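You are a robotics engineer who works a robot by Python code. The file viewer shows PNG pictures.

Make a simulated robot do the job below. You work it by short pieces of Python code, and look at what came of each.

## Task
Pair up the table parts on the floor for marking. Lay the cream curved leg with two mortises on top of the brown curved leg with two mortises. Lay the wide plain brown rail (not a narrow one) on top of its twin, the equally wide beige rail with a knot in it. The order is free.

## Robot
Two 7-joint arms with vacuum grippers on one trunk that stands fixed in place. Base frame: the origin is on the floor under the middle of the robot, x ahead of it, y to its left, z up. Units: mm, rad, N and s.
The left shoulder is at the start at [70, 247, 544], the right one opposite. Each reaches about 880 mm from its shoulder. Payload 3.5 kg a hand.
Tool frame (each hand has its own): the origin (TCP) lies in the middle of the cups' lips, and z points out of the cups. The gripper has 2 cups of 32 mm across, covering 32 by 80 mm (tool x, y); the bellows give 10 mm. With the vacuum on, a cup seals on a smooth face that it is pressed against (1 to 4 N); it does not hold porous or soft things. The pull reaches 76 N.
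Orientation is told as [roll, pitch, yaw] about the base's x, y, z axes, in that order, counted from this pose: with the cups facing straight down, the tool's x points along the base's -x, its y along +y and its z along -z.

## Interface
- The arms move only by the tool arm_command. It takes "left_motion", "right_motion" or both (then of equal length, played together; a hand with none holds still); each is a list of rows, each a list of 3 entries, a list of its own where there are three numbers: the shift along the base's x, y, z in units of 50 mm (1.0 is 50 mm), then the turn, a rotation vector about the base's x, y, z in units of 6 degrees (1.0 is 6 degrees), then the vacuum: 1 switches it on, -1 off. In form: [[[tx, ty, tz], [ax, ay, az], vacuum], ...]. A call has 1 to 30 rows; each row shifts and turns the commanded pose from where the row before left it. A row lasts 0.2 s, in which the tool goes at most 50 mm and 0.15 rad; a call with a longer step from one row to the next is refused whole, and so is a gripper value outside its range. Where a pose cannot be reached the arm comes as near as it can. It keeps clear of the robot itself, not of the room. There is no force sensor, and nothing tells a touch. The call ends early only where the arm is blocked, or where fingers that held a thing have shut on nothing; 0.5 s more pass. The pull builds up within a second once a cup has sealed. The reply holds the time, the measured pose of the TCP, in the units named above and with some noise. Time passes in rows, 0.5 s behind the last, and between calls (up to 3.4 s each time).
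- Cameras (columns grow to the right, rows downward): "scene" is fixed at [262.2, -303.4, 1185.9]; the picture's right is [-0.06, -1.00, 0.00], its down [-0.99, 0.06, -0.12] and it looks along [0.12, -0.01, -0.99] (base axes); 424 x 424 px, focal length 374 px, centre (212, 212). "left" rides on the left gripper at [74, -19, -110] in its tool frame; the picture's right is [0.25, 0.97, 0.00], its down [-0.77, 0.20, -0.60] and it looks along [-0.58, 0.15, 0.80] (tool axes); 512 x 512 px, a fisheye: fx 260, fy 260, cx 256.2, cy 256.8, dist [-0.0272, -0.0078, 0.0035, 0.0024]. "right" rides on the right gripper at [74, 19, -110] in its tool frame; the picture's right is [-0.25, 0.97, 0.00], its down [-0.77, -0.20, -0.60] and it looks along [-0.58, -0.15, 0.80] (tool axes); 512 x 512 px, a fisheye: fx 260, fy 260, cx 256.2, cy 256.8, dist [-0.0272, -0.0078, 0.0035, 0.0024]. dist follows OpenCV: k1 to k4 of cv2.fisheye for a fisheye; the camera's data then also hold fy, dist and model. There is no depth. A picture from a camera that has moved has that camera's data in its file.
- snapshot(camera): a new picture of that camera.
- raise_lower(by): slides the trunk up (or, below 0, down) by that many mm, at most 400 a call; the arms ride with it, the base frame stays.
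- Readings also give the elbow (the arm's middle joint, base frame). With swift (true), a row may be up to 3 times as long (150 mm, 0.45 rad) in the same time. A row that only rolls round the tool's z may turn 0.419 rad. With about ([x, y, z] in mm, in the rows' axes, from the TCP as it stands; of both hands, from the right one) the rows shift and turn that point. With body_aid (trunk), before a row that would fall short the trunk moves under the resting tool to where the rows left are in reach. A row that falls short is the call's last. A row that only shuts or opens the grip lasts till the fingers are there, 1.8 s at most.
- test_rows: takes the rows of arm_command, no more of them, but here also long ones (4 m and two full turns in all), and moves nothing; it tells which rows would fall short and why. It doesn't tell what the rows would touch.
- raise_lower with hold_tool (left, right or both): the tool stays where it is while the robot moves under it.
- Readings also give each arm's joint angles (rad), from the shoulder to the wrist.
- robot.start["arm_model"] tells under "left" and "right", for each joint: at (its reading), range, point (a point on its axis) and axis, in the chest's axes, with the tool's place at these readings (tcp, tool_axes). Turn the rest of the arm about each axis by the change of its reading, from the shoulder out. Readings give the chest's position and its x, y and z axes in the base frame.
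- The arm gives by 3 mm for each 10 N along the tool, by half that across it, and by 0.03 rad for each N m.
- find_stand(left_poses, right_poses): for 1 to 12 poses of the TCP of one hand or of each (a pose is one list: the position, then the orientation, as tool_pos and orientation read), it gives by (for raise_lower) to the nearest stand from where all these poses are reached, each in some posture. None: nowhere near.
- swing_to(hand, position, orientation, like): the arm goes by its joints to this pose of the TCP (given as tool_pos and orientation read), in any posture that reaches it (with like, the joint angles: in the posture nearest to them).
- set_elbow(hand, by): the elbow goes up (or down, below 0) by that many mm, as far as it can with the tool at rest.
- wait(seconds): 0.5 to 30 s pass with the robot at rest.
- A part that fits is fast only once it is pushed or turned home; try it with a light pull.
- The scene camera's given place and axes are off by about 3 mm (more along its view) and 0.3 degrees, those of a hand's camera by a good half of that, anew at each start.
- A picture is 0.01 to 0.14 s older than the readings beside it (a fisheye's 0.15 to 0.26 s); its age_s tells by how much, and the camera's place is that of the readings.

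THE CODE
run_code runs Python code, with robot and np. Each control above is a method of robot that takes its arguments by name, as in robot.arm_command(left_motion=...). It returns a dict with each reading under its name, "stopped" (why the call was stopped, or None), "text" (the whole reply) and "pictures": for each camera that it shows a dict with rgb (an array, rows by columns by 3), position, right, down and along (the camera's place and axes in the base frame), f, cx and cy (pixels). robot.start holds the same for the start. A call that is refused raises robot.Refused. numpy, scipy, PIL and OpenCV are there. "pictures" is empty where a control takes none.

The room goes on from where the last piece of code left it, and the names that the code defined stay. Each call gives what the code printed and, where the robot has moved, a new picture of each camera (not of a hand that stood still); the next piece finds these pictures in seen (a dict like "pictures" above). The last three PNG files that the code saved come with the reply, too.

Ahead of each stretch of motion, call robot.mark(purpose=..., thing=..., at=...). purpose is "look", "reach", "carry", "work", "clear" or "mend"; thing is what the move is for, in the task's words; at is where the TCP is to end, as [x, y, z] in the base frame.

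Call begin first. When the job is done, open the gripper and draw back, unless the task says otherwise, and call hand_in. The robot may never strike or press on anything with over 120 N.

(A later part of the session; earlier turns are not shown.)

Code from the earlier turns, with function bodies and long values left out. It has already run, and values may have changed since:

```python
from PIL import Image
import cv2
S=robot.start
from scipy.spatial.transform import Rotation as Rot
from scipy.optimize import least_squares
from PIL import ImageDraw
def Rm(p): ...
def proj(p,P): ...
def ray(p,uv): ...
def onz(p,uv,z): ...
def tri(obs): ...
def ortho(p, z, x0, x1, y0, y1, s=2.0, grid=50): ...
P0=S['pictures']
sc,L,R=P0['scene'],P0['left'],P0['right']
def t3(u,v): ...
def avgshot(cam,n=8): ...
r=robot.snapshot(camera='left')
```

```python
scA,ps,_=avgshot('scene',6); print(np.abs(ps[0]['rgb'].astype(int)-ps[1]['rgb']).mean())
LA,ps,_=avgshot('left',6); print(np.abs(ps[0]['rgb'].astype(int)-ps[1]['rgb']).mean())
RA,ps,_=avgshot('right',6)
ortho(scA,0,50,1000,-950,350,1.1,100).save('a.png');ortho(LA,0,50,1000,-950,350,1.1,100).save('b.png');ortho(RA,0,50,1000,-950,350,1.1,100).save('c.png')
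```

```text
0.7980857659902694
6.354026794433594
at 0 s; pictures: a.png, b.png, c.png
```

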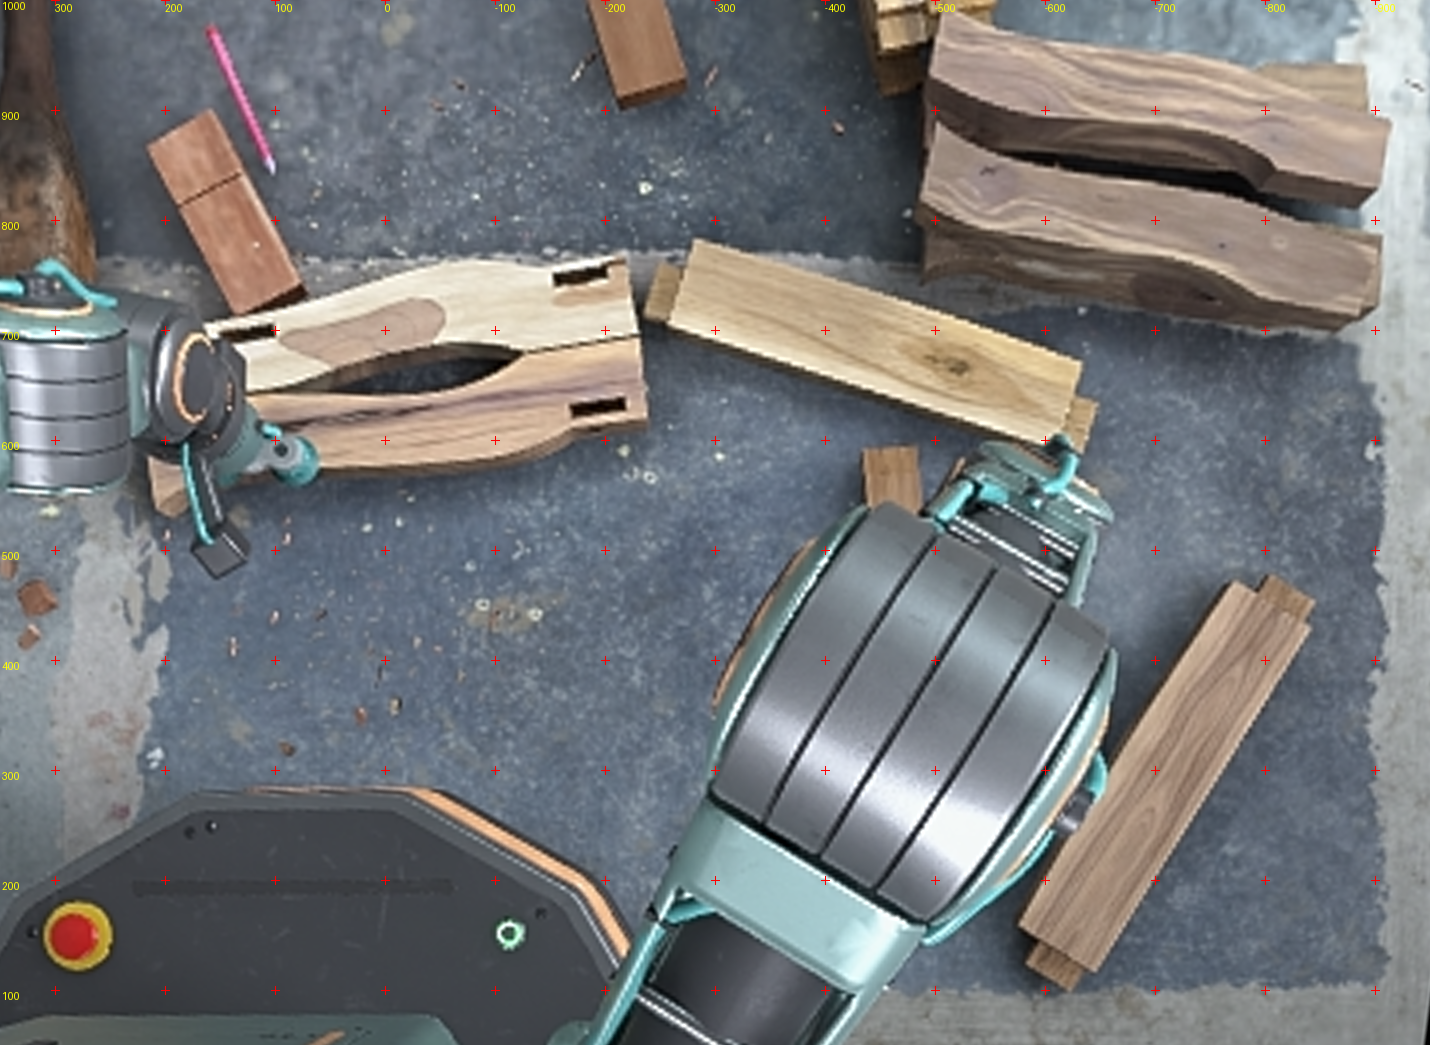

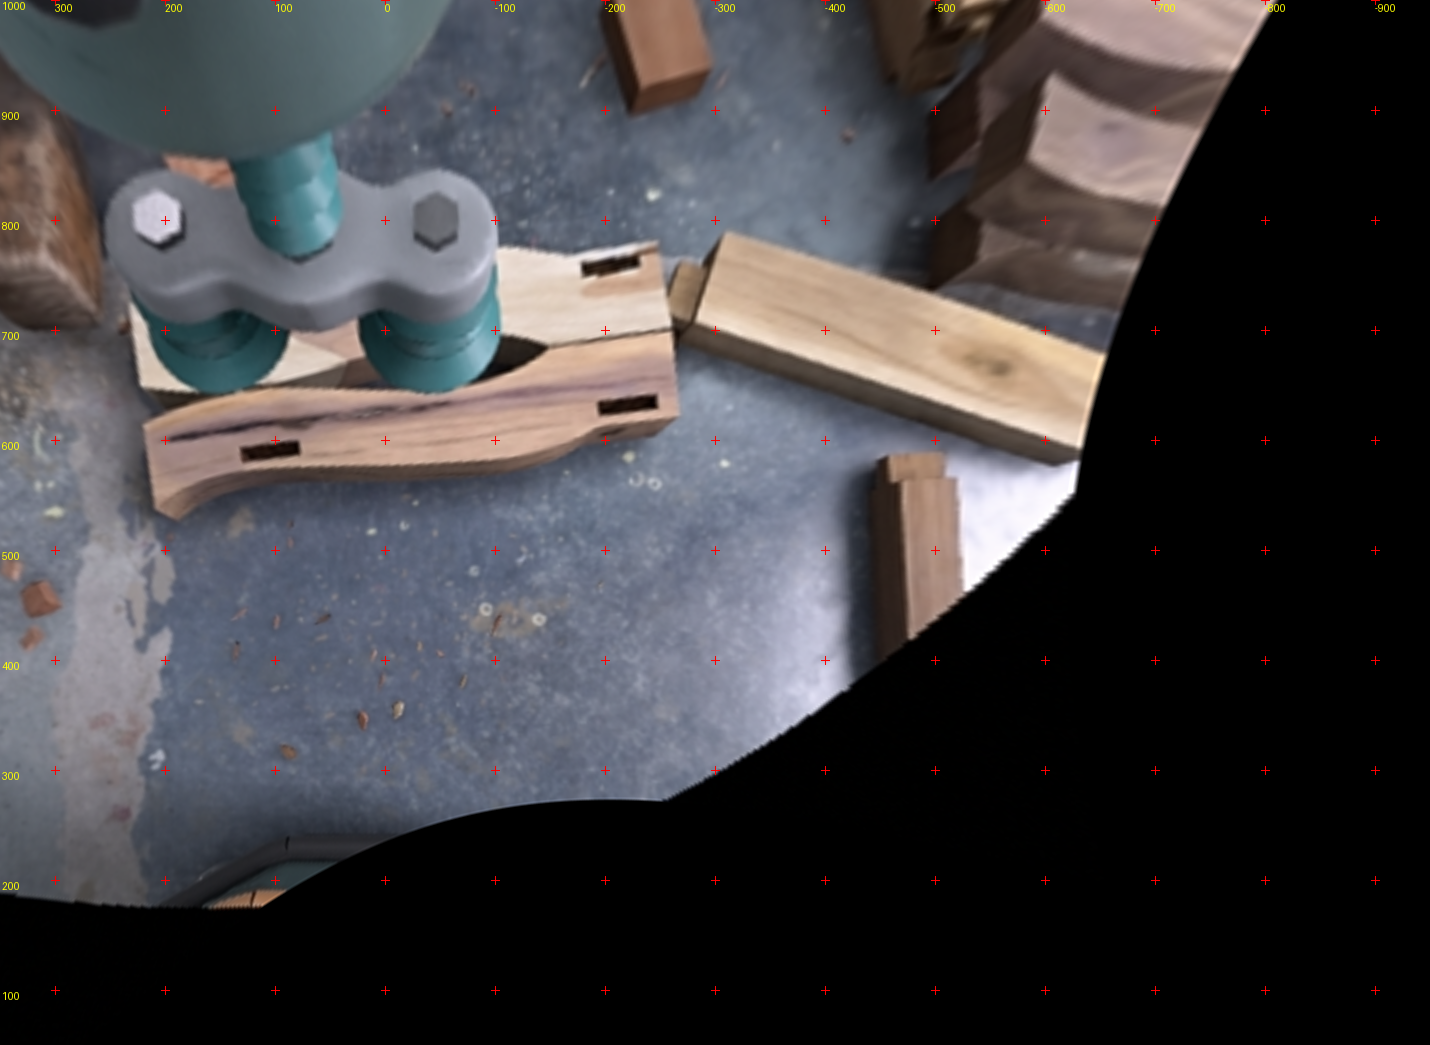

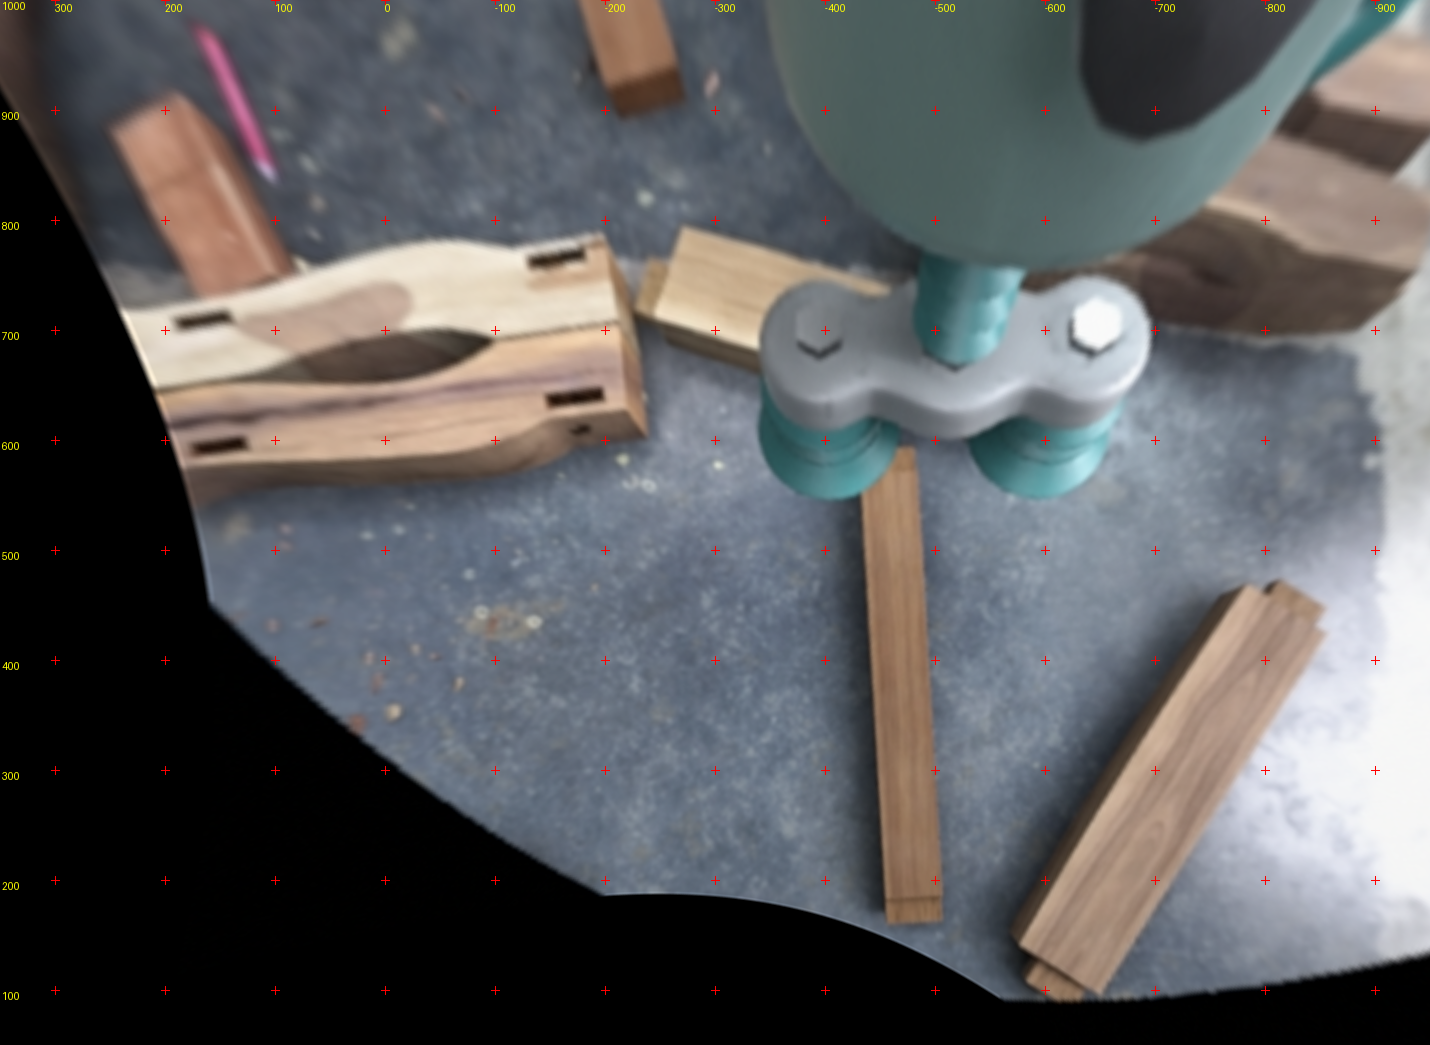

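```python
def gray_patch(p,c,z,half,s=1.0):
    n=int(2*half*s); xs=c[0]+half-(np.arange(n)+.5)/s; ys=c[1]+half-(np.arange(n)+.5)/s
    X,Y=np.meshgrid(xs,ys,indexing='ij'); uv=proj(p,np.stack([X,Y,np.full_like(X,z)],-1)).astype(np.float32)
    g=cv2.remap(p['rgb'].astype(np.float32).mean(2),uv[...,0],uv[...,1],cv2.INTER_CUBIC)
    return g
def bp(g,a=1.5,b=7): return cv2.GaussianBlur(g,(0,0),a)-cv2.GaussianBlur(g,(0,0),b)
def match(pa,pb,c,z,half=30,sr=14):
    A=bp(gray_patch(pa,c,z,half+sr))[sr:-sr,sr:-sr]; B=bp(gray_patch(pb,c,z,half+sr))
    m=cv2.matchTemplate(B,A,cv2.TM_CCOEFF_NORMED); i,j=np.unravel_index(m.argmax(),m.shape)
    if min(i,j)==0 or max(i,j)==m.shape[0]-1: return None
    di=.5*(m[i-1,j]-m[i+1,j])/(m[i-1,j]-2*m[i,j]+m[i+1,j]); dj=.5*(m[i,j-1]-m[i,j+1])/(m[i,j-1]-2*m[i,j]+m[i,j+1])
    d=np.array([-(i+di-sr),-(j+dj-sr)])
    return m[i,j],d,proj(pa,[c[0],c[1],z]),proj(pb,[c[0]+d[0],c[1]+d[1],z])
cams={'s':scA,'l':LA,'r':RA}
pts=[(x,y) for x in (340,400,460,510) for y in range(-280,300,60)]+[(570,-300),(560,-240),(600,-350),(540,-370),(830,-230),(840,-160),(830,-330),(850,-400),(960,-10),(850,-80),(850,0),(600,-750),(600,-820),(540,-850),(530,-720),(650,-740),(640,-850),(580,-890),(300,-850),(200,-800),(160,-740),(170,-860),(350,-880),(480,-700),(540,300),(680,-800)]
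M=[]
for c in pts:
    for a,b in [('s','l'),('s','r'),('l','r')]:
        m=match(cams[a],cams[b],c,0,25)
        if m and m[0]>0.65: M.append((a,b,c,m)); print(a,b,c,round(float(m[0]),2),m[1].round(1))
```

```text
s l (340, -280) 0.66 [-5.8 -2.4]
l r (340, -280) 0.93 [-1.1  3.8]
s l (340, -220) 0.94 [-5.4 -1.8]
s r (340, -220) 0.96 [-6.7  1.7]
l r (340, -220) 0.93 [-1.4  3.6]
s l (340, -160) 0.95 [-5.1 -2. ]
s r (340, -160) 0.94 [-6.8  1.7]
l r (340, -160) 0.95 [-1.7  3.8]
s l (340, -100) 0.97 [-4.4 -1.9]
s r (340, -100) 0.94 [-6.5  1.3]
l r (340, -100) 0.96 [-2.2  3.3]
s l (340, -40) 0.87 [-3.9 -2.5]
s r (340, -40) 0.75 [-6.2  0.5]
l r (340, -40) 0.89 [-2.5  3.4]
s l (340, 20) 0.74 [-3.5 -1.6]
s l (340, 80) 0.8 [-2.3 -1.9]
s l (340, 140) 0.96 [-2.4 -1.8]
s l (340, 200) 0.98 [-1.6 -1.6]
s l (340, 260) 0.97 [-1.3 -1.6]
s l (400, -280) 0.81 [-5.5 -2.8]
s r (400, -280) 0.87 [-7.   1.7]
l r (400, -280) 0.89 [-1.6  4.5]
s l (400, -220) 0.92 [-5.5 -2.7]
s r (400, -220) 0.96 [-7.   1.5]
l r (400, -220) 0.92 [-1.5  4.2]
s l (400, -160) 0.92 [-4.9 -2.6]
s r (400, -160) 0.95 [-6.8  1.2]
l r (400, -160) 0.93 [-1.9  3.9]
s l (400, -100) 0.94 [-4.4 -2.7]
s r (400, -100) 0.93 [-6.9  1. ]
l r (400, -100) 0.9 [-2.4  3.6]
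s l (400, -40) 0.87 [-4.1 -2.4]
s r (400, -40) 0.8 [-6.3  1.8]
l r (400, -40) 0.78 [-2.3  4.2]
s l (400, 20) 0.71 [-3.7 -1.9]
l r (400, 20) 0.77 [-3.1  4.3]
s l (400, 80) 0.95 [-2.9 -2.3]
s l (400, 200) 0.98 [-2.1 -2.4]
s l (400, 260) 0.95 [-1.4 -2.4]
s l (460, -280) 0.91 [-6.2 -3.5]
s r (460, -280) 0.96 [-7.2  1.4]
l r (460, -280) 0.9 [-1.2  5. ]
s l (460, -220) 0.88 [-5.6 -3. ]
s r (460, -220) 0.96 [-7.1  1.3]
l r (460, -220) 0.85 [-1.3  4.6]
s l (460, -160) 0.97 [-4.8 -3.2]
s r (460, -160) 0.97 [-7.   0.9]
l r (460, -160) 0.97 [-2.2  4.2]
s l (460, -100) 0.94 [-4.2 -3. ]
s r (460, -100) 0.93 [-6.9  1.1]
l r (460, -100) 0.97 [-2.8  4.1]
s l (460, -40) 0.96 [-4.1 -3.1]
s r (460, -40) 0.91 [-7.2  0.9]
l r (460, -40) 0.94 [-3.1  4.2]
s l (460, 20) 0.95 [-3.4 -3.1]
s r (460, 20) 0.81 [-6.5  0.6]
l r (460, 20) 0.86 [-3.1  3.8]
s l (460, 80) 0.77 [-3.2 -2.3]
s r (460, 80) 0.77 [-7.2  2. ]
l r (460, 80) 0.81 [-3.7  3.9]
s l (460, 200) 0.99 [-1.8 -3.2]
s l (460, 260) 0.97 [-1.7 -2.8]
s l (510, -280) 0.91 [-6.  -3.9]
s r (510, -280) 0.94 [-7.3  1.3]
l r (510, -280) 0.86 [-1.3  5.1]
s l (510, -220) 0.92 [-5.6 -3.9]
s r (510, -220) 0.95 [-7.2  1.3]
l r (510, -220) 0.9 [-1.7  4.9]
s l (510, -160) 0.96 [-4.9 -3.8]
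s r (510, -160) 0.94 [-7.2  1. ]
l r (510, -160) 0.96 [-2.3  4.8]
s l (510, -100) 0.96 [-4.3 -3.7]
s r (510, -100) 0.93 [-7.1  0.9]
l r (510, -100) 0.96 [-2.7  4.8]
s l (510, -40) 0.94 [-3.7 -4. ]
s r (510, -40) 0.85 [-7.2  0.1]
l r (510, -40) 0.96 [-3.6  4. ]
s l (510, 20) 0.98 [-3.3 -3.9]
s r (510, 20) 0.86 [-6.9  0. ]
l r (510, 20) 0.9 [-3.6  3.9]
s l (510, 200) 0.81 [-1.7 -3.7]
s l (510, 260) 0.98 [-1.2 -3.6]
s l (570, -300) 0.96 [-6.2 -4.5]
s r (570, -300) 0.89 [-8.   1.1]
l r (570, -300) 0.9 [-1.7  5.6]
s l (560, -240) 0.95 [-5.4 -4.4]
s r (560, -240) 0.92 [-7.5  1. ]
l r (560, -240) 0.96 [-2.3  5.4]
s l (600, -350) 0.93 [-6.6 -4.6]
s l (540, -370) 0.7 [-6.5 -4.6]
s l (830, -230) 0.94 [-6.1 -7.2]
s r (830, -230) 0.85 [-9.2 -0.1]
l r (830, -230) 0.92 [-3.3  7.2]
s l (840, -160) 0.78 [-4.8 -7.3]
l r (840, -160) 0.87 [-4.4  7. ]
s r (830, -330) 0.84 [-8.9  0.6]
s r (600, -750) 0.79 [-8.1  1.4]
s r (600, -820) 0.84 [-8.2  1.4]
s r (540, -850) 0.77 [-8.3  0.8]
s r (530, -720) 0.91 [-8.1  1.5]
s r (640, -850) 0.79 [-8.2  1.4]
s r (580, -890) 0.88 [-8.5  1.3]
s r (160, -740) 0.91 [-7.4  2.1]
s r (480, -700) 0.9 [-7.6  1.8]
s r (680, -800) 0.91 [-9.2  0.7]
at 0 s; pictures: none, as the robot has not moved
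```

```python
def corr(p,v):
    q=dict(p); M0=Rm(p); q['position']=p['position']+v[:3]@M0
    M1=Rot.from_rotvec(v[3:]).as_matrix()@M0
    q['right'],q['down'],q['along']=M1
    if p.get('model')!='fisheye': q['cx']=211.5;q['cy']=211.5
    return q
sig={'s':np.array([3,3,5]+[np.radians(.3)]*3),'l':np.array([1.7,1.7,2.5]+[np.radians(.2)]*3),'r':np.array([1.7,1.7,2.5]+[np.radians(.2)]*3)}
def unpack(x): return {k:x[6*i:6*i+6]*sig[k] for i,k in enumerate('slr')}
def res(x):
    V=unpack(x); C={k:corr(cams[k],V[k]) for k in V}; out=[x]
    for a,b,c,m in M:
        if m[0]>0.8: out.append((onz(C[a],m[2],0)-onz(C[b],m[3],0))[:2]/0.4)
    return np.concatenate(out)
f=least_squares(res,np.zeros(18),loss='soft_l1'); V=unpack(f.x); print(f.x.round(2).reshape(3,6), np.std(f.fun[18:])*.4)
C={k:corr(cams[k],V[k]) for k in V}
def height(pa,pb,c,z,half=18):
    m=match(pa,pb,c,z,half,10)
    if m is None: return None
    return round(float(m[0]),2),tri([(pa,m[2]),(pb,m[3])])
for nm,c,z,prs in [('bm1',(612,-199),42,['sl','sr','lr']),('cm1',(726,-184),42,['sl','sr','lr']),('bm2',(570,91),42,['lr']),('cm2',(679,100),42,['sr']),('cpatch',(695,-50),42,['sr']),('knot',(650,-512),30,['sl']),('rail',(240,-685),30,['sr']),('rail',(380,-765),30,['sr']),('rail',(300,-710),30,['sr']),('rail',(180,-630),30,['sr'])]:
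    for pr in prs: print(nm,pr,height(C[pr[0]],C[pr[1]],c,z,28))
s_,l_,r_=C['s'],C['l'],C['r']
print('beige corner',tri([(s_,t3(590,307)),(l_,t3(289,726)),(r_,t3(1107,855))]))
print('beige corner',tri([(s_,t3(572,372)),(l_,t3(308,643)),(r_,t3(1138,768))]))
def side(*ims):
    W=sum(i.width for i in ims);H=max(i.height for i in ims);o=Image.new('RGB',(W,H));x=0
    for i in ims:o.paste(i,(x,0));x+=i.width
    return o
def stack(*ims):
    W=max(i.width for i in ims);H=sum(i.height for i in ims);o=Image.new('RGB',(W,H));x=0
    for i in ims:o.paste(i,(0,x));x+=i.height
    return o
stack(*[ortho(C[k],42,510,780,-270,250,2) for k in 'slr']).save('a.png')
side(*[ortho(C[k],30,80,500,-870,-530,2.2) for k in 'sr']).save('b.png')
stack(*[ortho(C[k],30,540,800,-700,-200,2) for k in 'slr']).save('c.png')
```

```text
[[-1.15 -0.35  0.25  0.89 -0.58 -0.92]
 [ 0.77 -0.65  0.4  -0.46 -0.5   0.98]
 [-1.65  0.41  0.35  0.11  0.31 -0.79]] 0.20729766291610907
bm1 sl (0.97, (array([ 612.9, -198.7,   38.8]), [array([0., 0.]), array([0., 0.])]))
bm1 sr (0.96, (array([ 612.7, -198.8,   39.7]), [array([-0.,  0.]), array([-0.,  0.])]))
bm1 lr (0.96, (array([ 613.5, -200.3,   39.4]), [array([-0. ,  0.1]), array([-0. , -0.1])]))
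cm1 sl (0.95, (array([ 726.5, -184. ,   40.1]), [array([0.1, 0.1]), array([0.1, 0.1])]))
cm1 sr (0.93, (array([ 726.8, -183.6,   39.6]), [array([-0.,  0.]), array([-0.1,  0.1])]))
cm1 lr (0.95, (array([ 728.3, -185.2,   39.3]), [array([-0. ,  0.1]), array([-0. , -0.1])]))
bm2 lr (0.96, (array([570.7,  91.6,  39.9]), [array([ 0., -0.]), array([-0.,  0.])]))
cm2 sr (0.83, (array([679.3, 100.8,  40.3]), [array([-0. ,  0.1]), array([-0.1,  0.1])]))
cpatch sr (0.89, (array([695.8, -49.6,  39.9]), [array([ 0., -0.]), array([ 0., -0.])]))
knot sl (0.89, (array([ 649.8, -511.9,   30.5]), [array([0., 0.]), array([0., 0.])]))
rail sr (0.88, (array([ 240.2, -685.4,   29.3]), [array([ 0. , -0.1]), array([ 0. , -0.2])]))
rail sr (0.59, (array([ 380.2, -764.1,   32.2]), [array([-0. , -0.1]), array([-0.1, -0.2])]))
rail sr (0.85, (array([ 300. , -710.1,   29.8]), [array([ 0., -0.]), array([-0., -0.])]))
rail sr (0.95, (array([ 179.9, -630.4,   28.5]), [array([ 0., -0.]), array([ 0., -0.])]))
beige corner (array([ 760.5, -284.8,   30.7]), [array([-0.5, -0. ]), array([-0.4,  0.1]), array([-0.5, -0.2])])
beige corner (array([ 688.6, -261.7,   27.1]), [array([-0.3,  0.6]), array([ 0.3, -0.1]), array([-0.5,  1.1])])
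at 0 s; pictures: a.png, b.png, c.png
```

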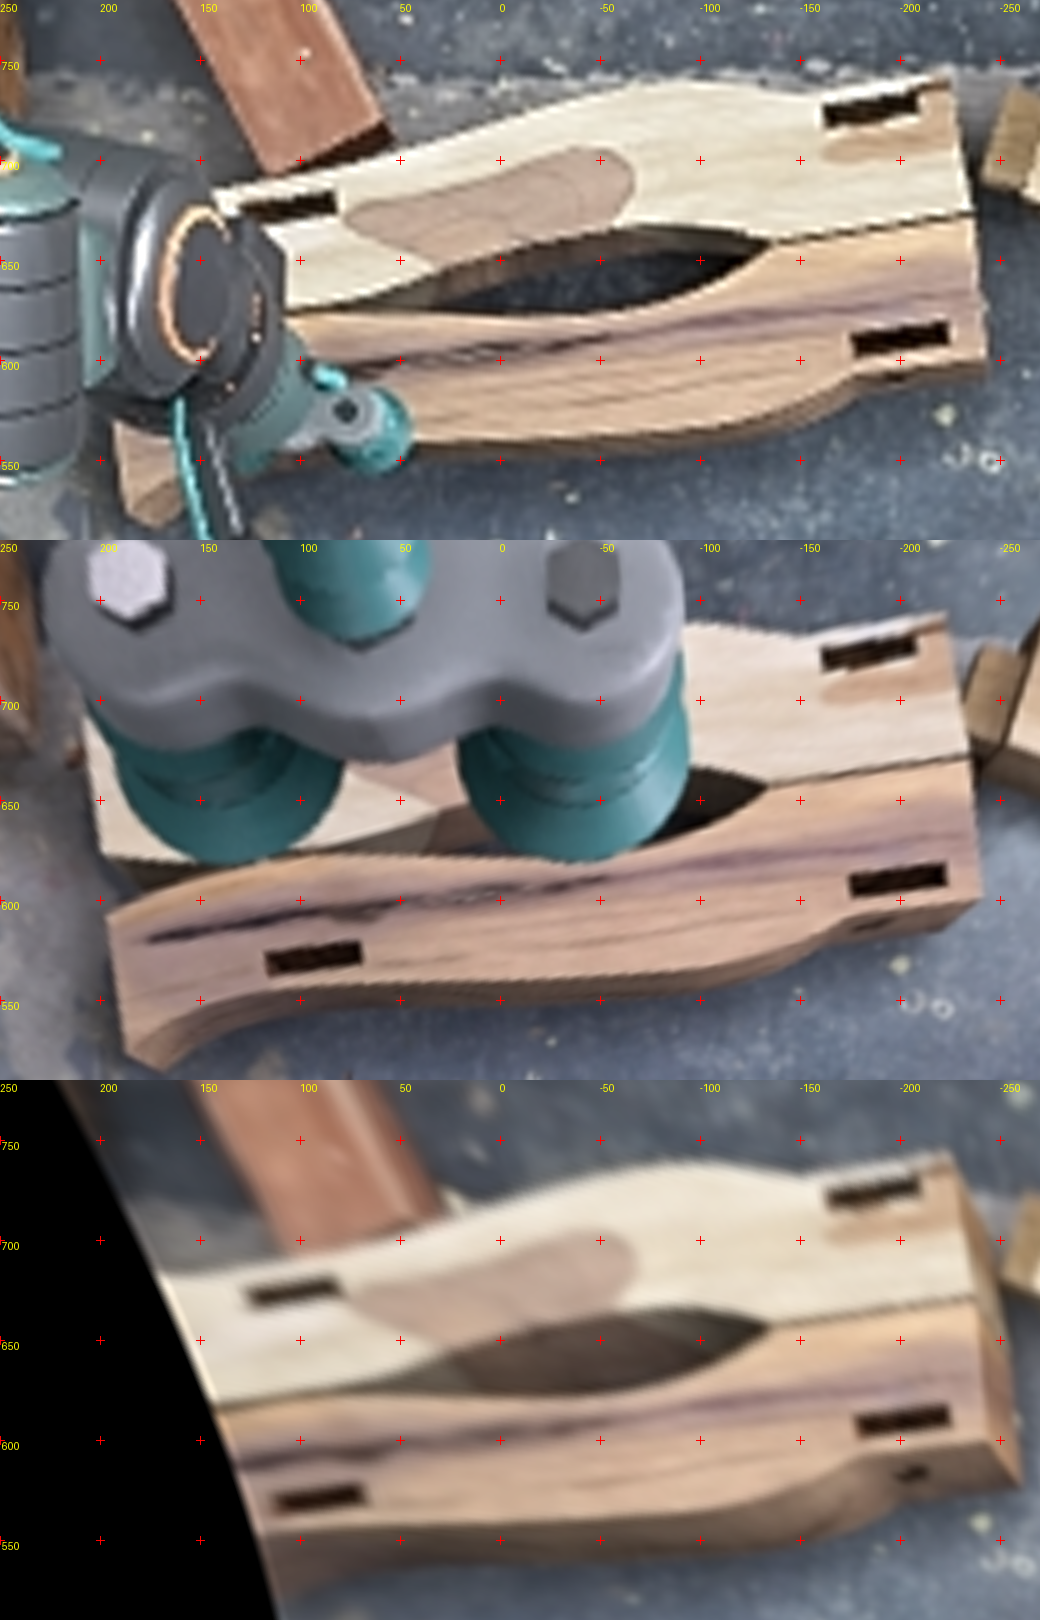

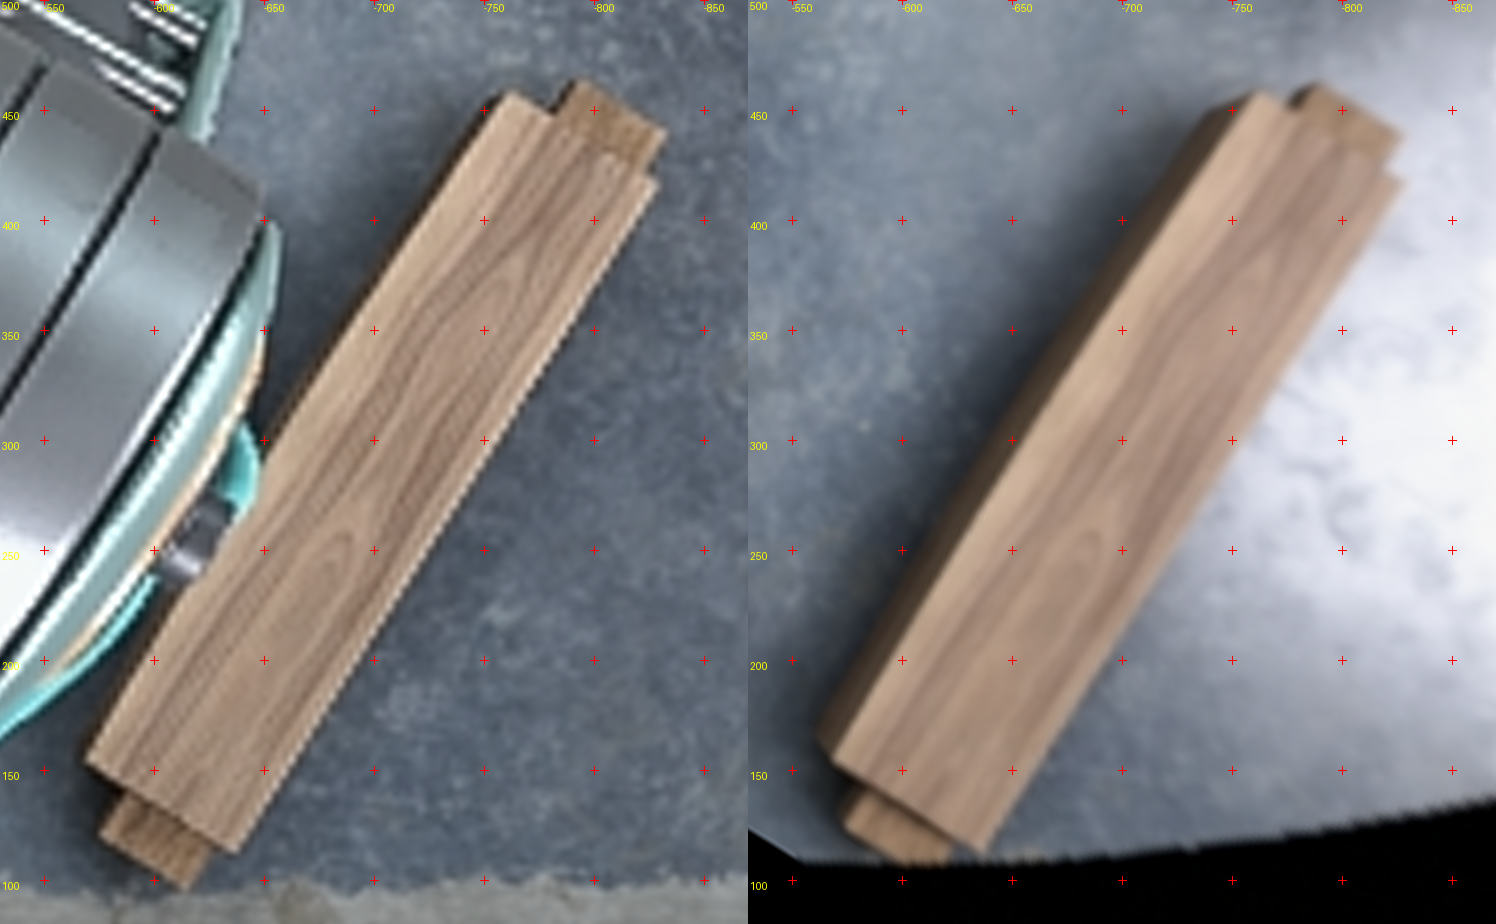

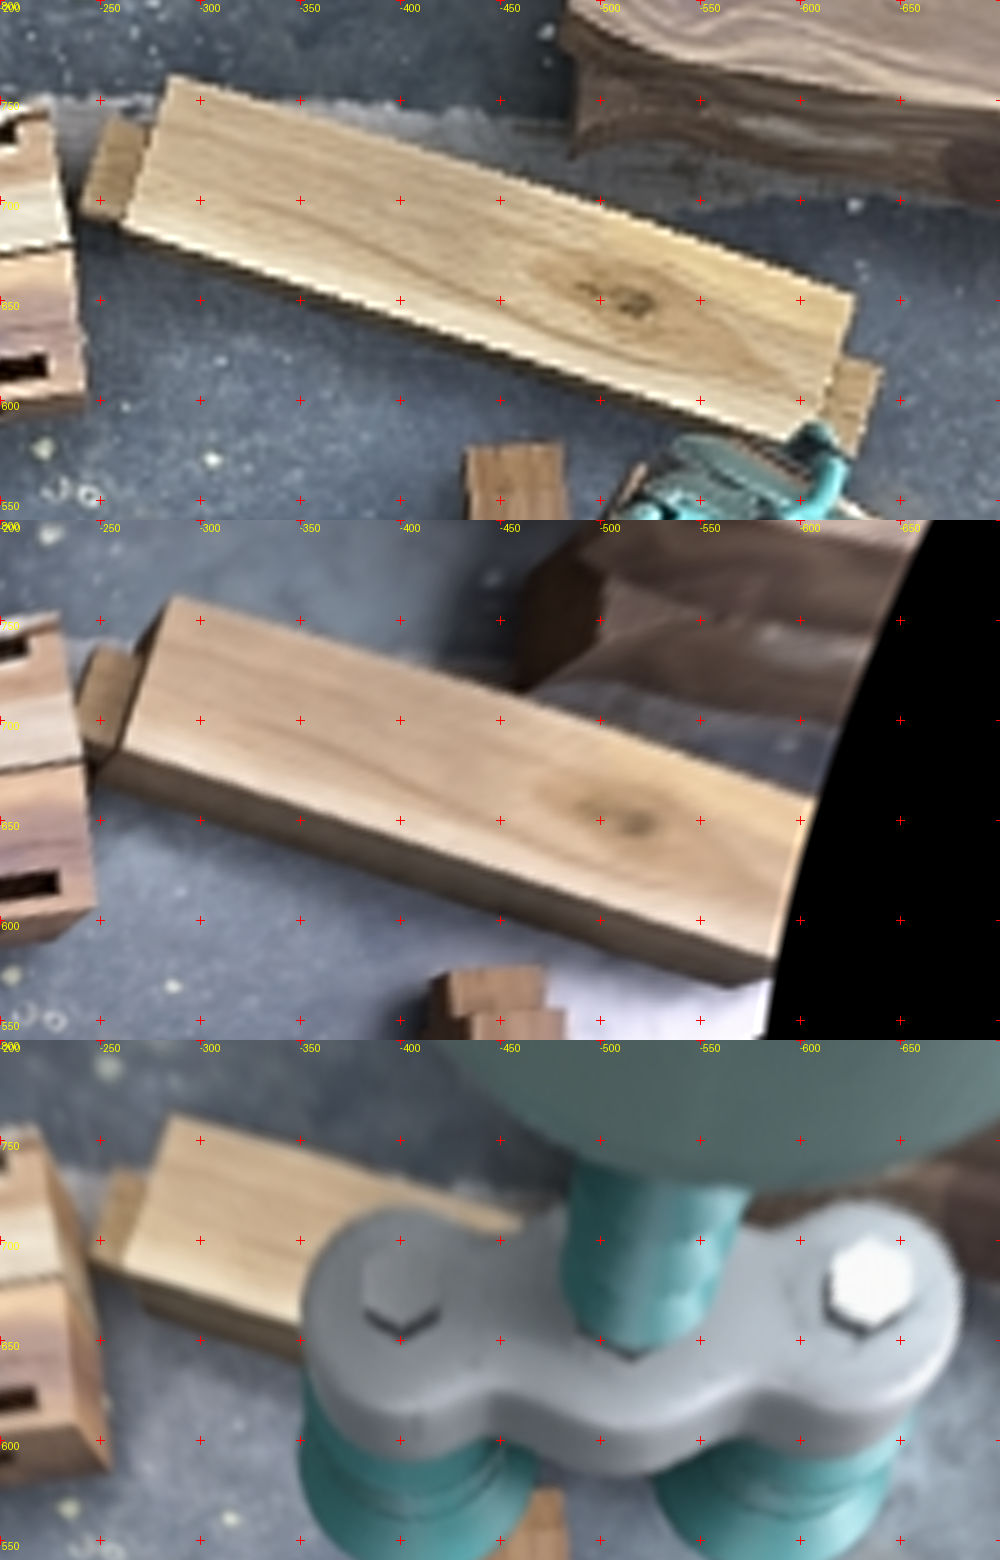

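```python
stack(ortho(C['l'],40,500,760,-260,240,3),ortho(C['s'],40,500,760,-260,240,3)).save('a.png')
```

```text
at 0 s; pictures: a.png
```

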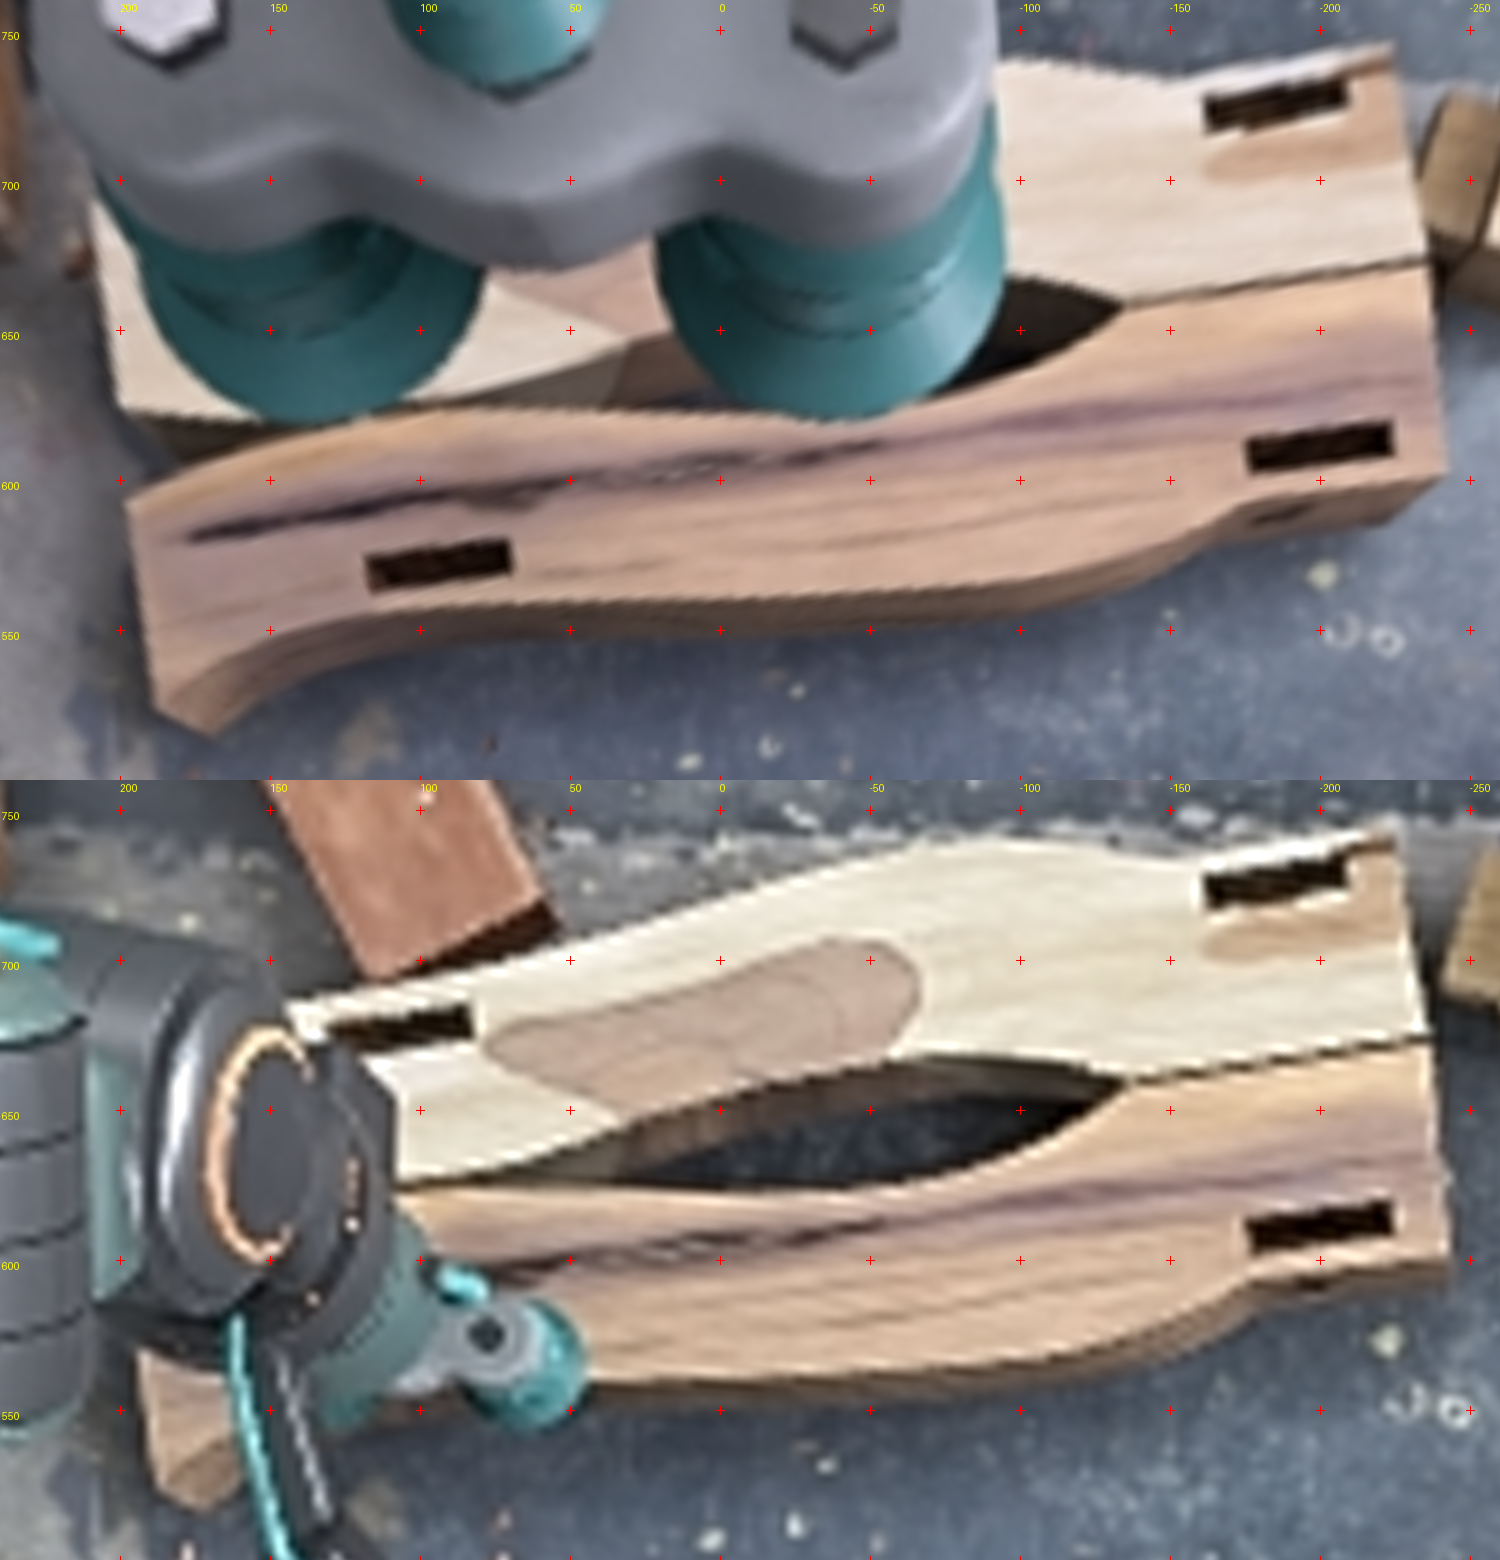

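```python
def px(u,v): return np.array([760-v/3,240-u/3])
brown=np.array([px(*p) for p in [(1428,263),(1128,306),(1060,348),(980,380),(880,402),(780,408),(600,407),(450,408),(330,428),(220,460),(127,500),(156,708),(200,676),(260,643),(330,620),(420,607),(600,603),(800,597),(980,585),(1080,570),(1160,545),(1240,506),(1447,473)]])
a,b=px(1428,259),px(400,408); d=(b-a)/np.linalg.norm(b-a)
cream=a+2*np.outer((brown-a)@d,d)-(brown-a)
def cen(P):
    m=cv2.moments(P.astype(np.float32)); return np.array([m['m10'],m['m01']])/m['m00'],m['m00']
cb,Ab=cen(brown); cc,Ac=cen(cream); print(cb,cc,Ab,np.degrees(np.arctan2(d[1],d[0])))
def R2(a): a=np.radians(a); return np.array([[np.cos(a),-np.sin(a)],[np.sin(a),np.cos(a)]])
def topx(P): return np.stack([(240-P[:,1])*3,(760-P[:,0])*3],1)
def mask(P): 
    m=np.zeros((900,1560),np.uint8); cv2.fillPoly(m,[topx(P).round().astype(np.int32)],1); return m
mb=mask(brown); out=[]
for an in np.arange(-8,8.1,1):
    for dx in range(-12,13,2):
        for dy in (-4,0,4):
            Q=(cream-cc)@R2(an).T+cb+[dx,dy]; out.append(((mask(Q)&mb).sum()/mb.sum(),an,dx,dy))
out.sort(reverse=True); print(out[:6])
im=ortho(C['s'],40,500,760,-260,240,3); D=ImageDraw.Draw(im)
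for P,col in [(brown,'red'),(cream,'blue'),((cream-cc)@R2(out[0][1]).T+cb,'green')]: D.polygon([tuple(q) for q in topx(P)],outline=col)
for q in topx(np.array([cb,cc])): D.ellipse([q[0]-4,q[1]-4,q[0]+4,q[1]+4],fill='black')
gy=16; gL=np.array([cc[0]+6,cc[1]+1])
for s in (-24,24):
    q=topx(np.array([gL+R2(gy)@[0,s]]))[0]; D.ellipse([q[0]-48,q[1]-48,q[0]+48,q[1]+48],outline='black')
im.save('a.png')
print(robot.find_stand(left_poses=[[*gL,34,0,0,np.radians(gy)],[*(gL+cb-cc),74,0,0,np.radians(gy)]],right_poses=[[285.5,-699.3,24,0,0,np.radians(57.7)],[668.8,-444.5,54,0,0,np.radians(-18)]]))
```

```text
[600.61256147 -28.39573812] [684.77174167 -16.19757609] 29615.275790108484 98.24711195223757
[(np.float64(0.8344830416469246), np.float64(0.0), 2, 0), (np.float64(0.8342181548207537), np.float64(0.0), 4, 0), (np.float64(0.8329720674976403), np.float64(-1.0), 2, 0), (np.float64(0.8328974514902682), np.float64(1.0), 4, 0), (np.float64(0.8326400262648346), np.float64(0.0), 0, 0), (np.float64(0.8326213722629916), np.float64(1.0), 2, 0)]
{'stopped': None, 'text': 'by: None', 'by': None, 'pictures': {}}
at 0 s; pictures: scene, a.png
```

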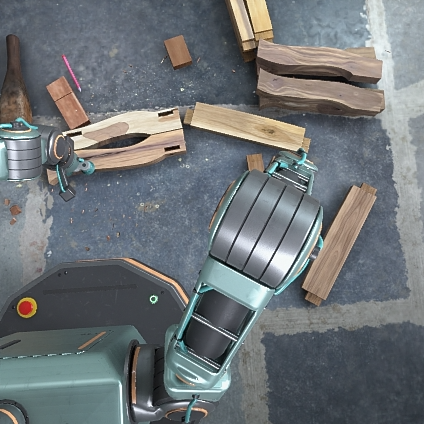

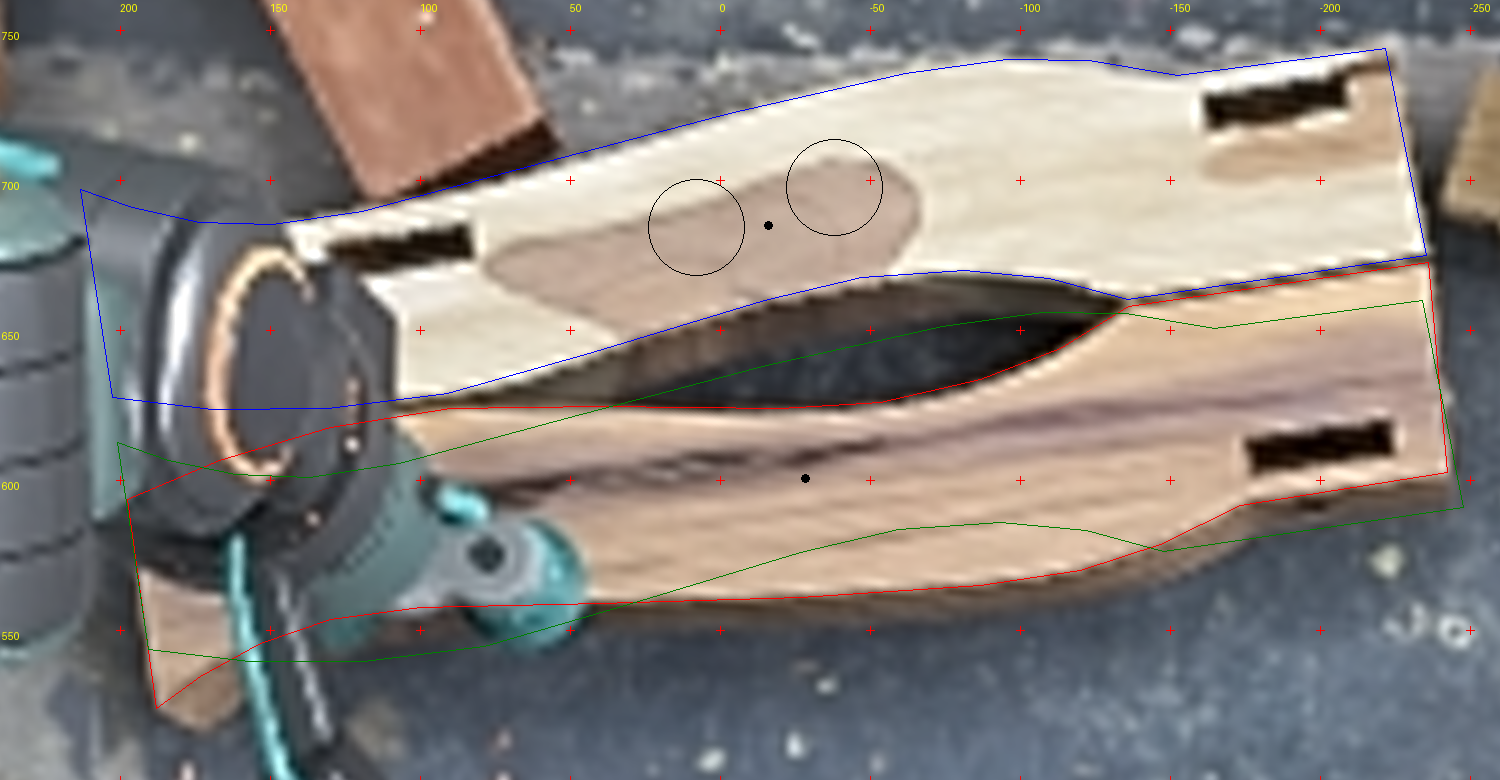

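```python
for nm,kw in [('L pick',dict(left_poses=[[*map(float,gL),34,0,0,np.radians(gy)]])),('L place',dict(left_poses=[[*map(float,gL+cb-cc),74,0,0,np.radians(gy)]])),('R pick leg',dict(right_poses=[[*map(float,gL),34,0,0,np.radians(gy)]])),('R pick',dict(right_poses=[[285.5,-699.3,24,0,0,np.radians(57.7)]])),('R place',dict(right_poses=[[668.8,-444.5,54,0,0,np.radians(-18)]]))]:
    print(nm,robot.find_stand(**kw)['text'])
def row(dp,dyaw=0,v=-1): return [[float(x)/50 for x in dp],[0,0,float(dyaw)/6],v]
pl=np.array(S['left_tool_pos']);pr=np.array(S['right_tool_pos'])
print(robot.test_rows(left_motion=[row(np.array([*gL,100])-pl,gy),row([0,0,-66]),row([0,0,70]),row([*(cb-cc),0]),row([0,0,-30])])['text'])
print(robot.test_rows(right_motion=[row(np.array([285.5,-699.3,100])-pr,57.7),row([0,0,-76]),row([0,0,100]),row([668.8-285.5,699.3-444.5,0],-75.7),row([0,0,-70])])['text'])
```

```text
L pick by: None
L place by: None
R pick leg by: None
R pick by: 0.0
R place by: None
left hand would fall short: row 1, 2, 3, 5 (row 1: joint 2 at its end (1 is at the shoulder); short by 33.0 mm and 0.035 rad; another posture of the arm reaches the last pose; with body_aid the robot looks for a place from which the rows are in reach)
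right hand would fall short: row 5 (row 5: the arm is stretched; short by 9.0 mm and 0.0 rad; no clear posture reaches the last pose from here; it does with the tool turned by [-0.157, -0.506, 0.0] rad about the base axes; with body_aid the robot looks for a place from which the rows are in reach)
at 0 s; pictures: scene
```

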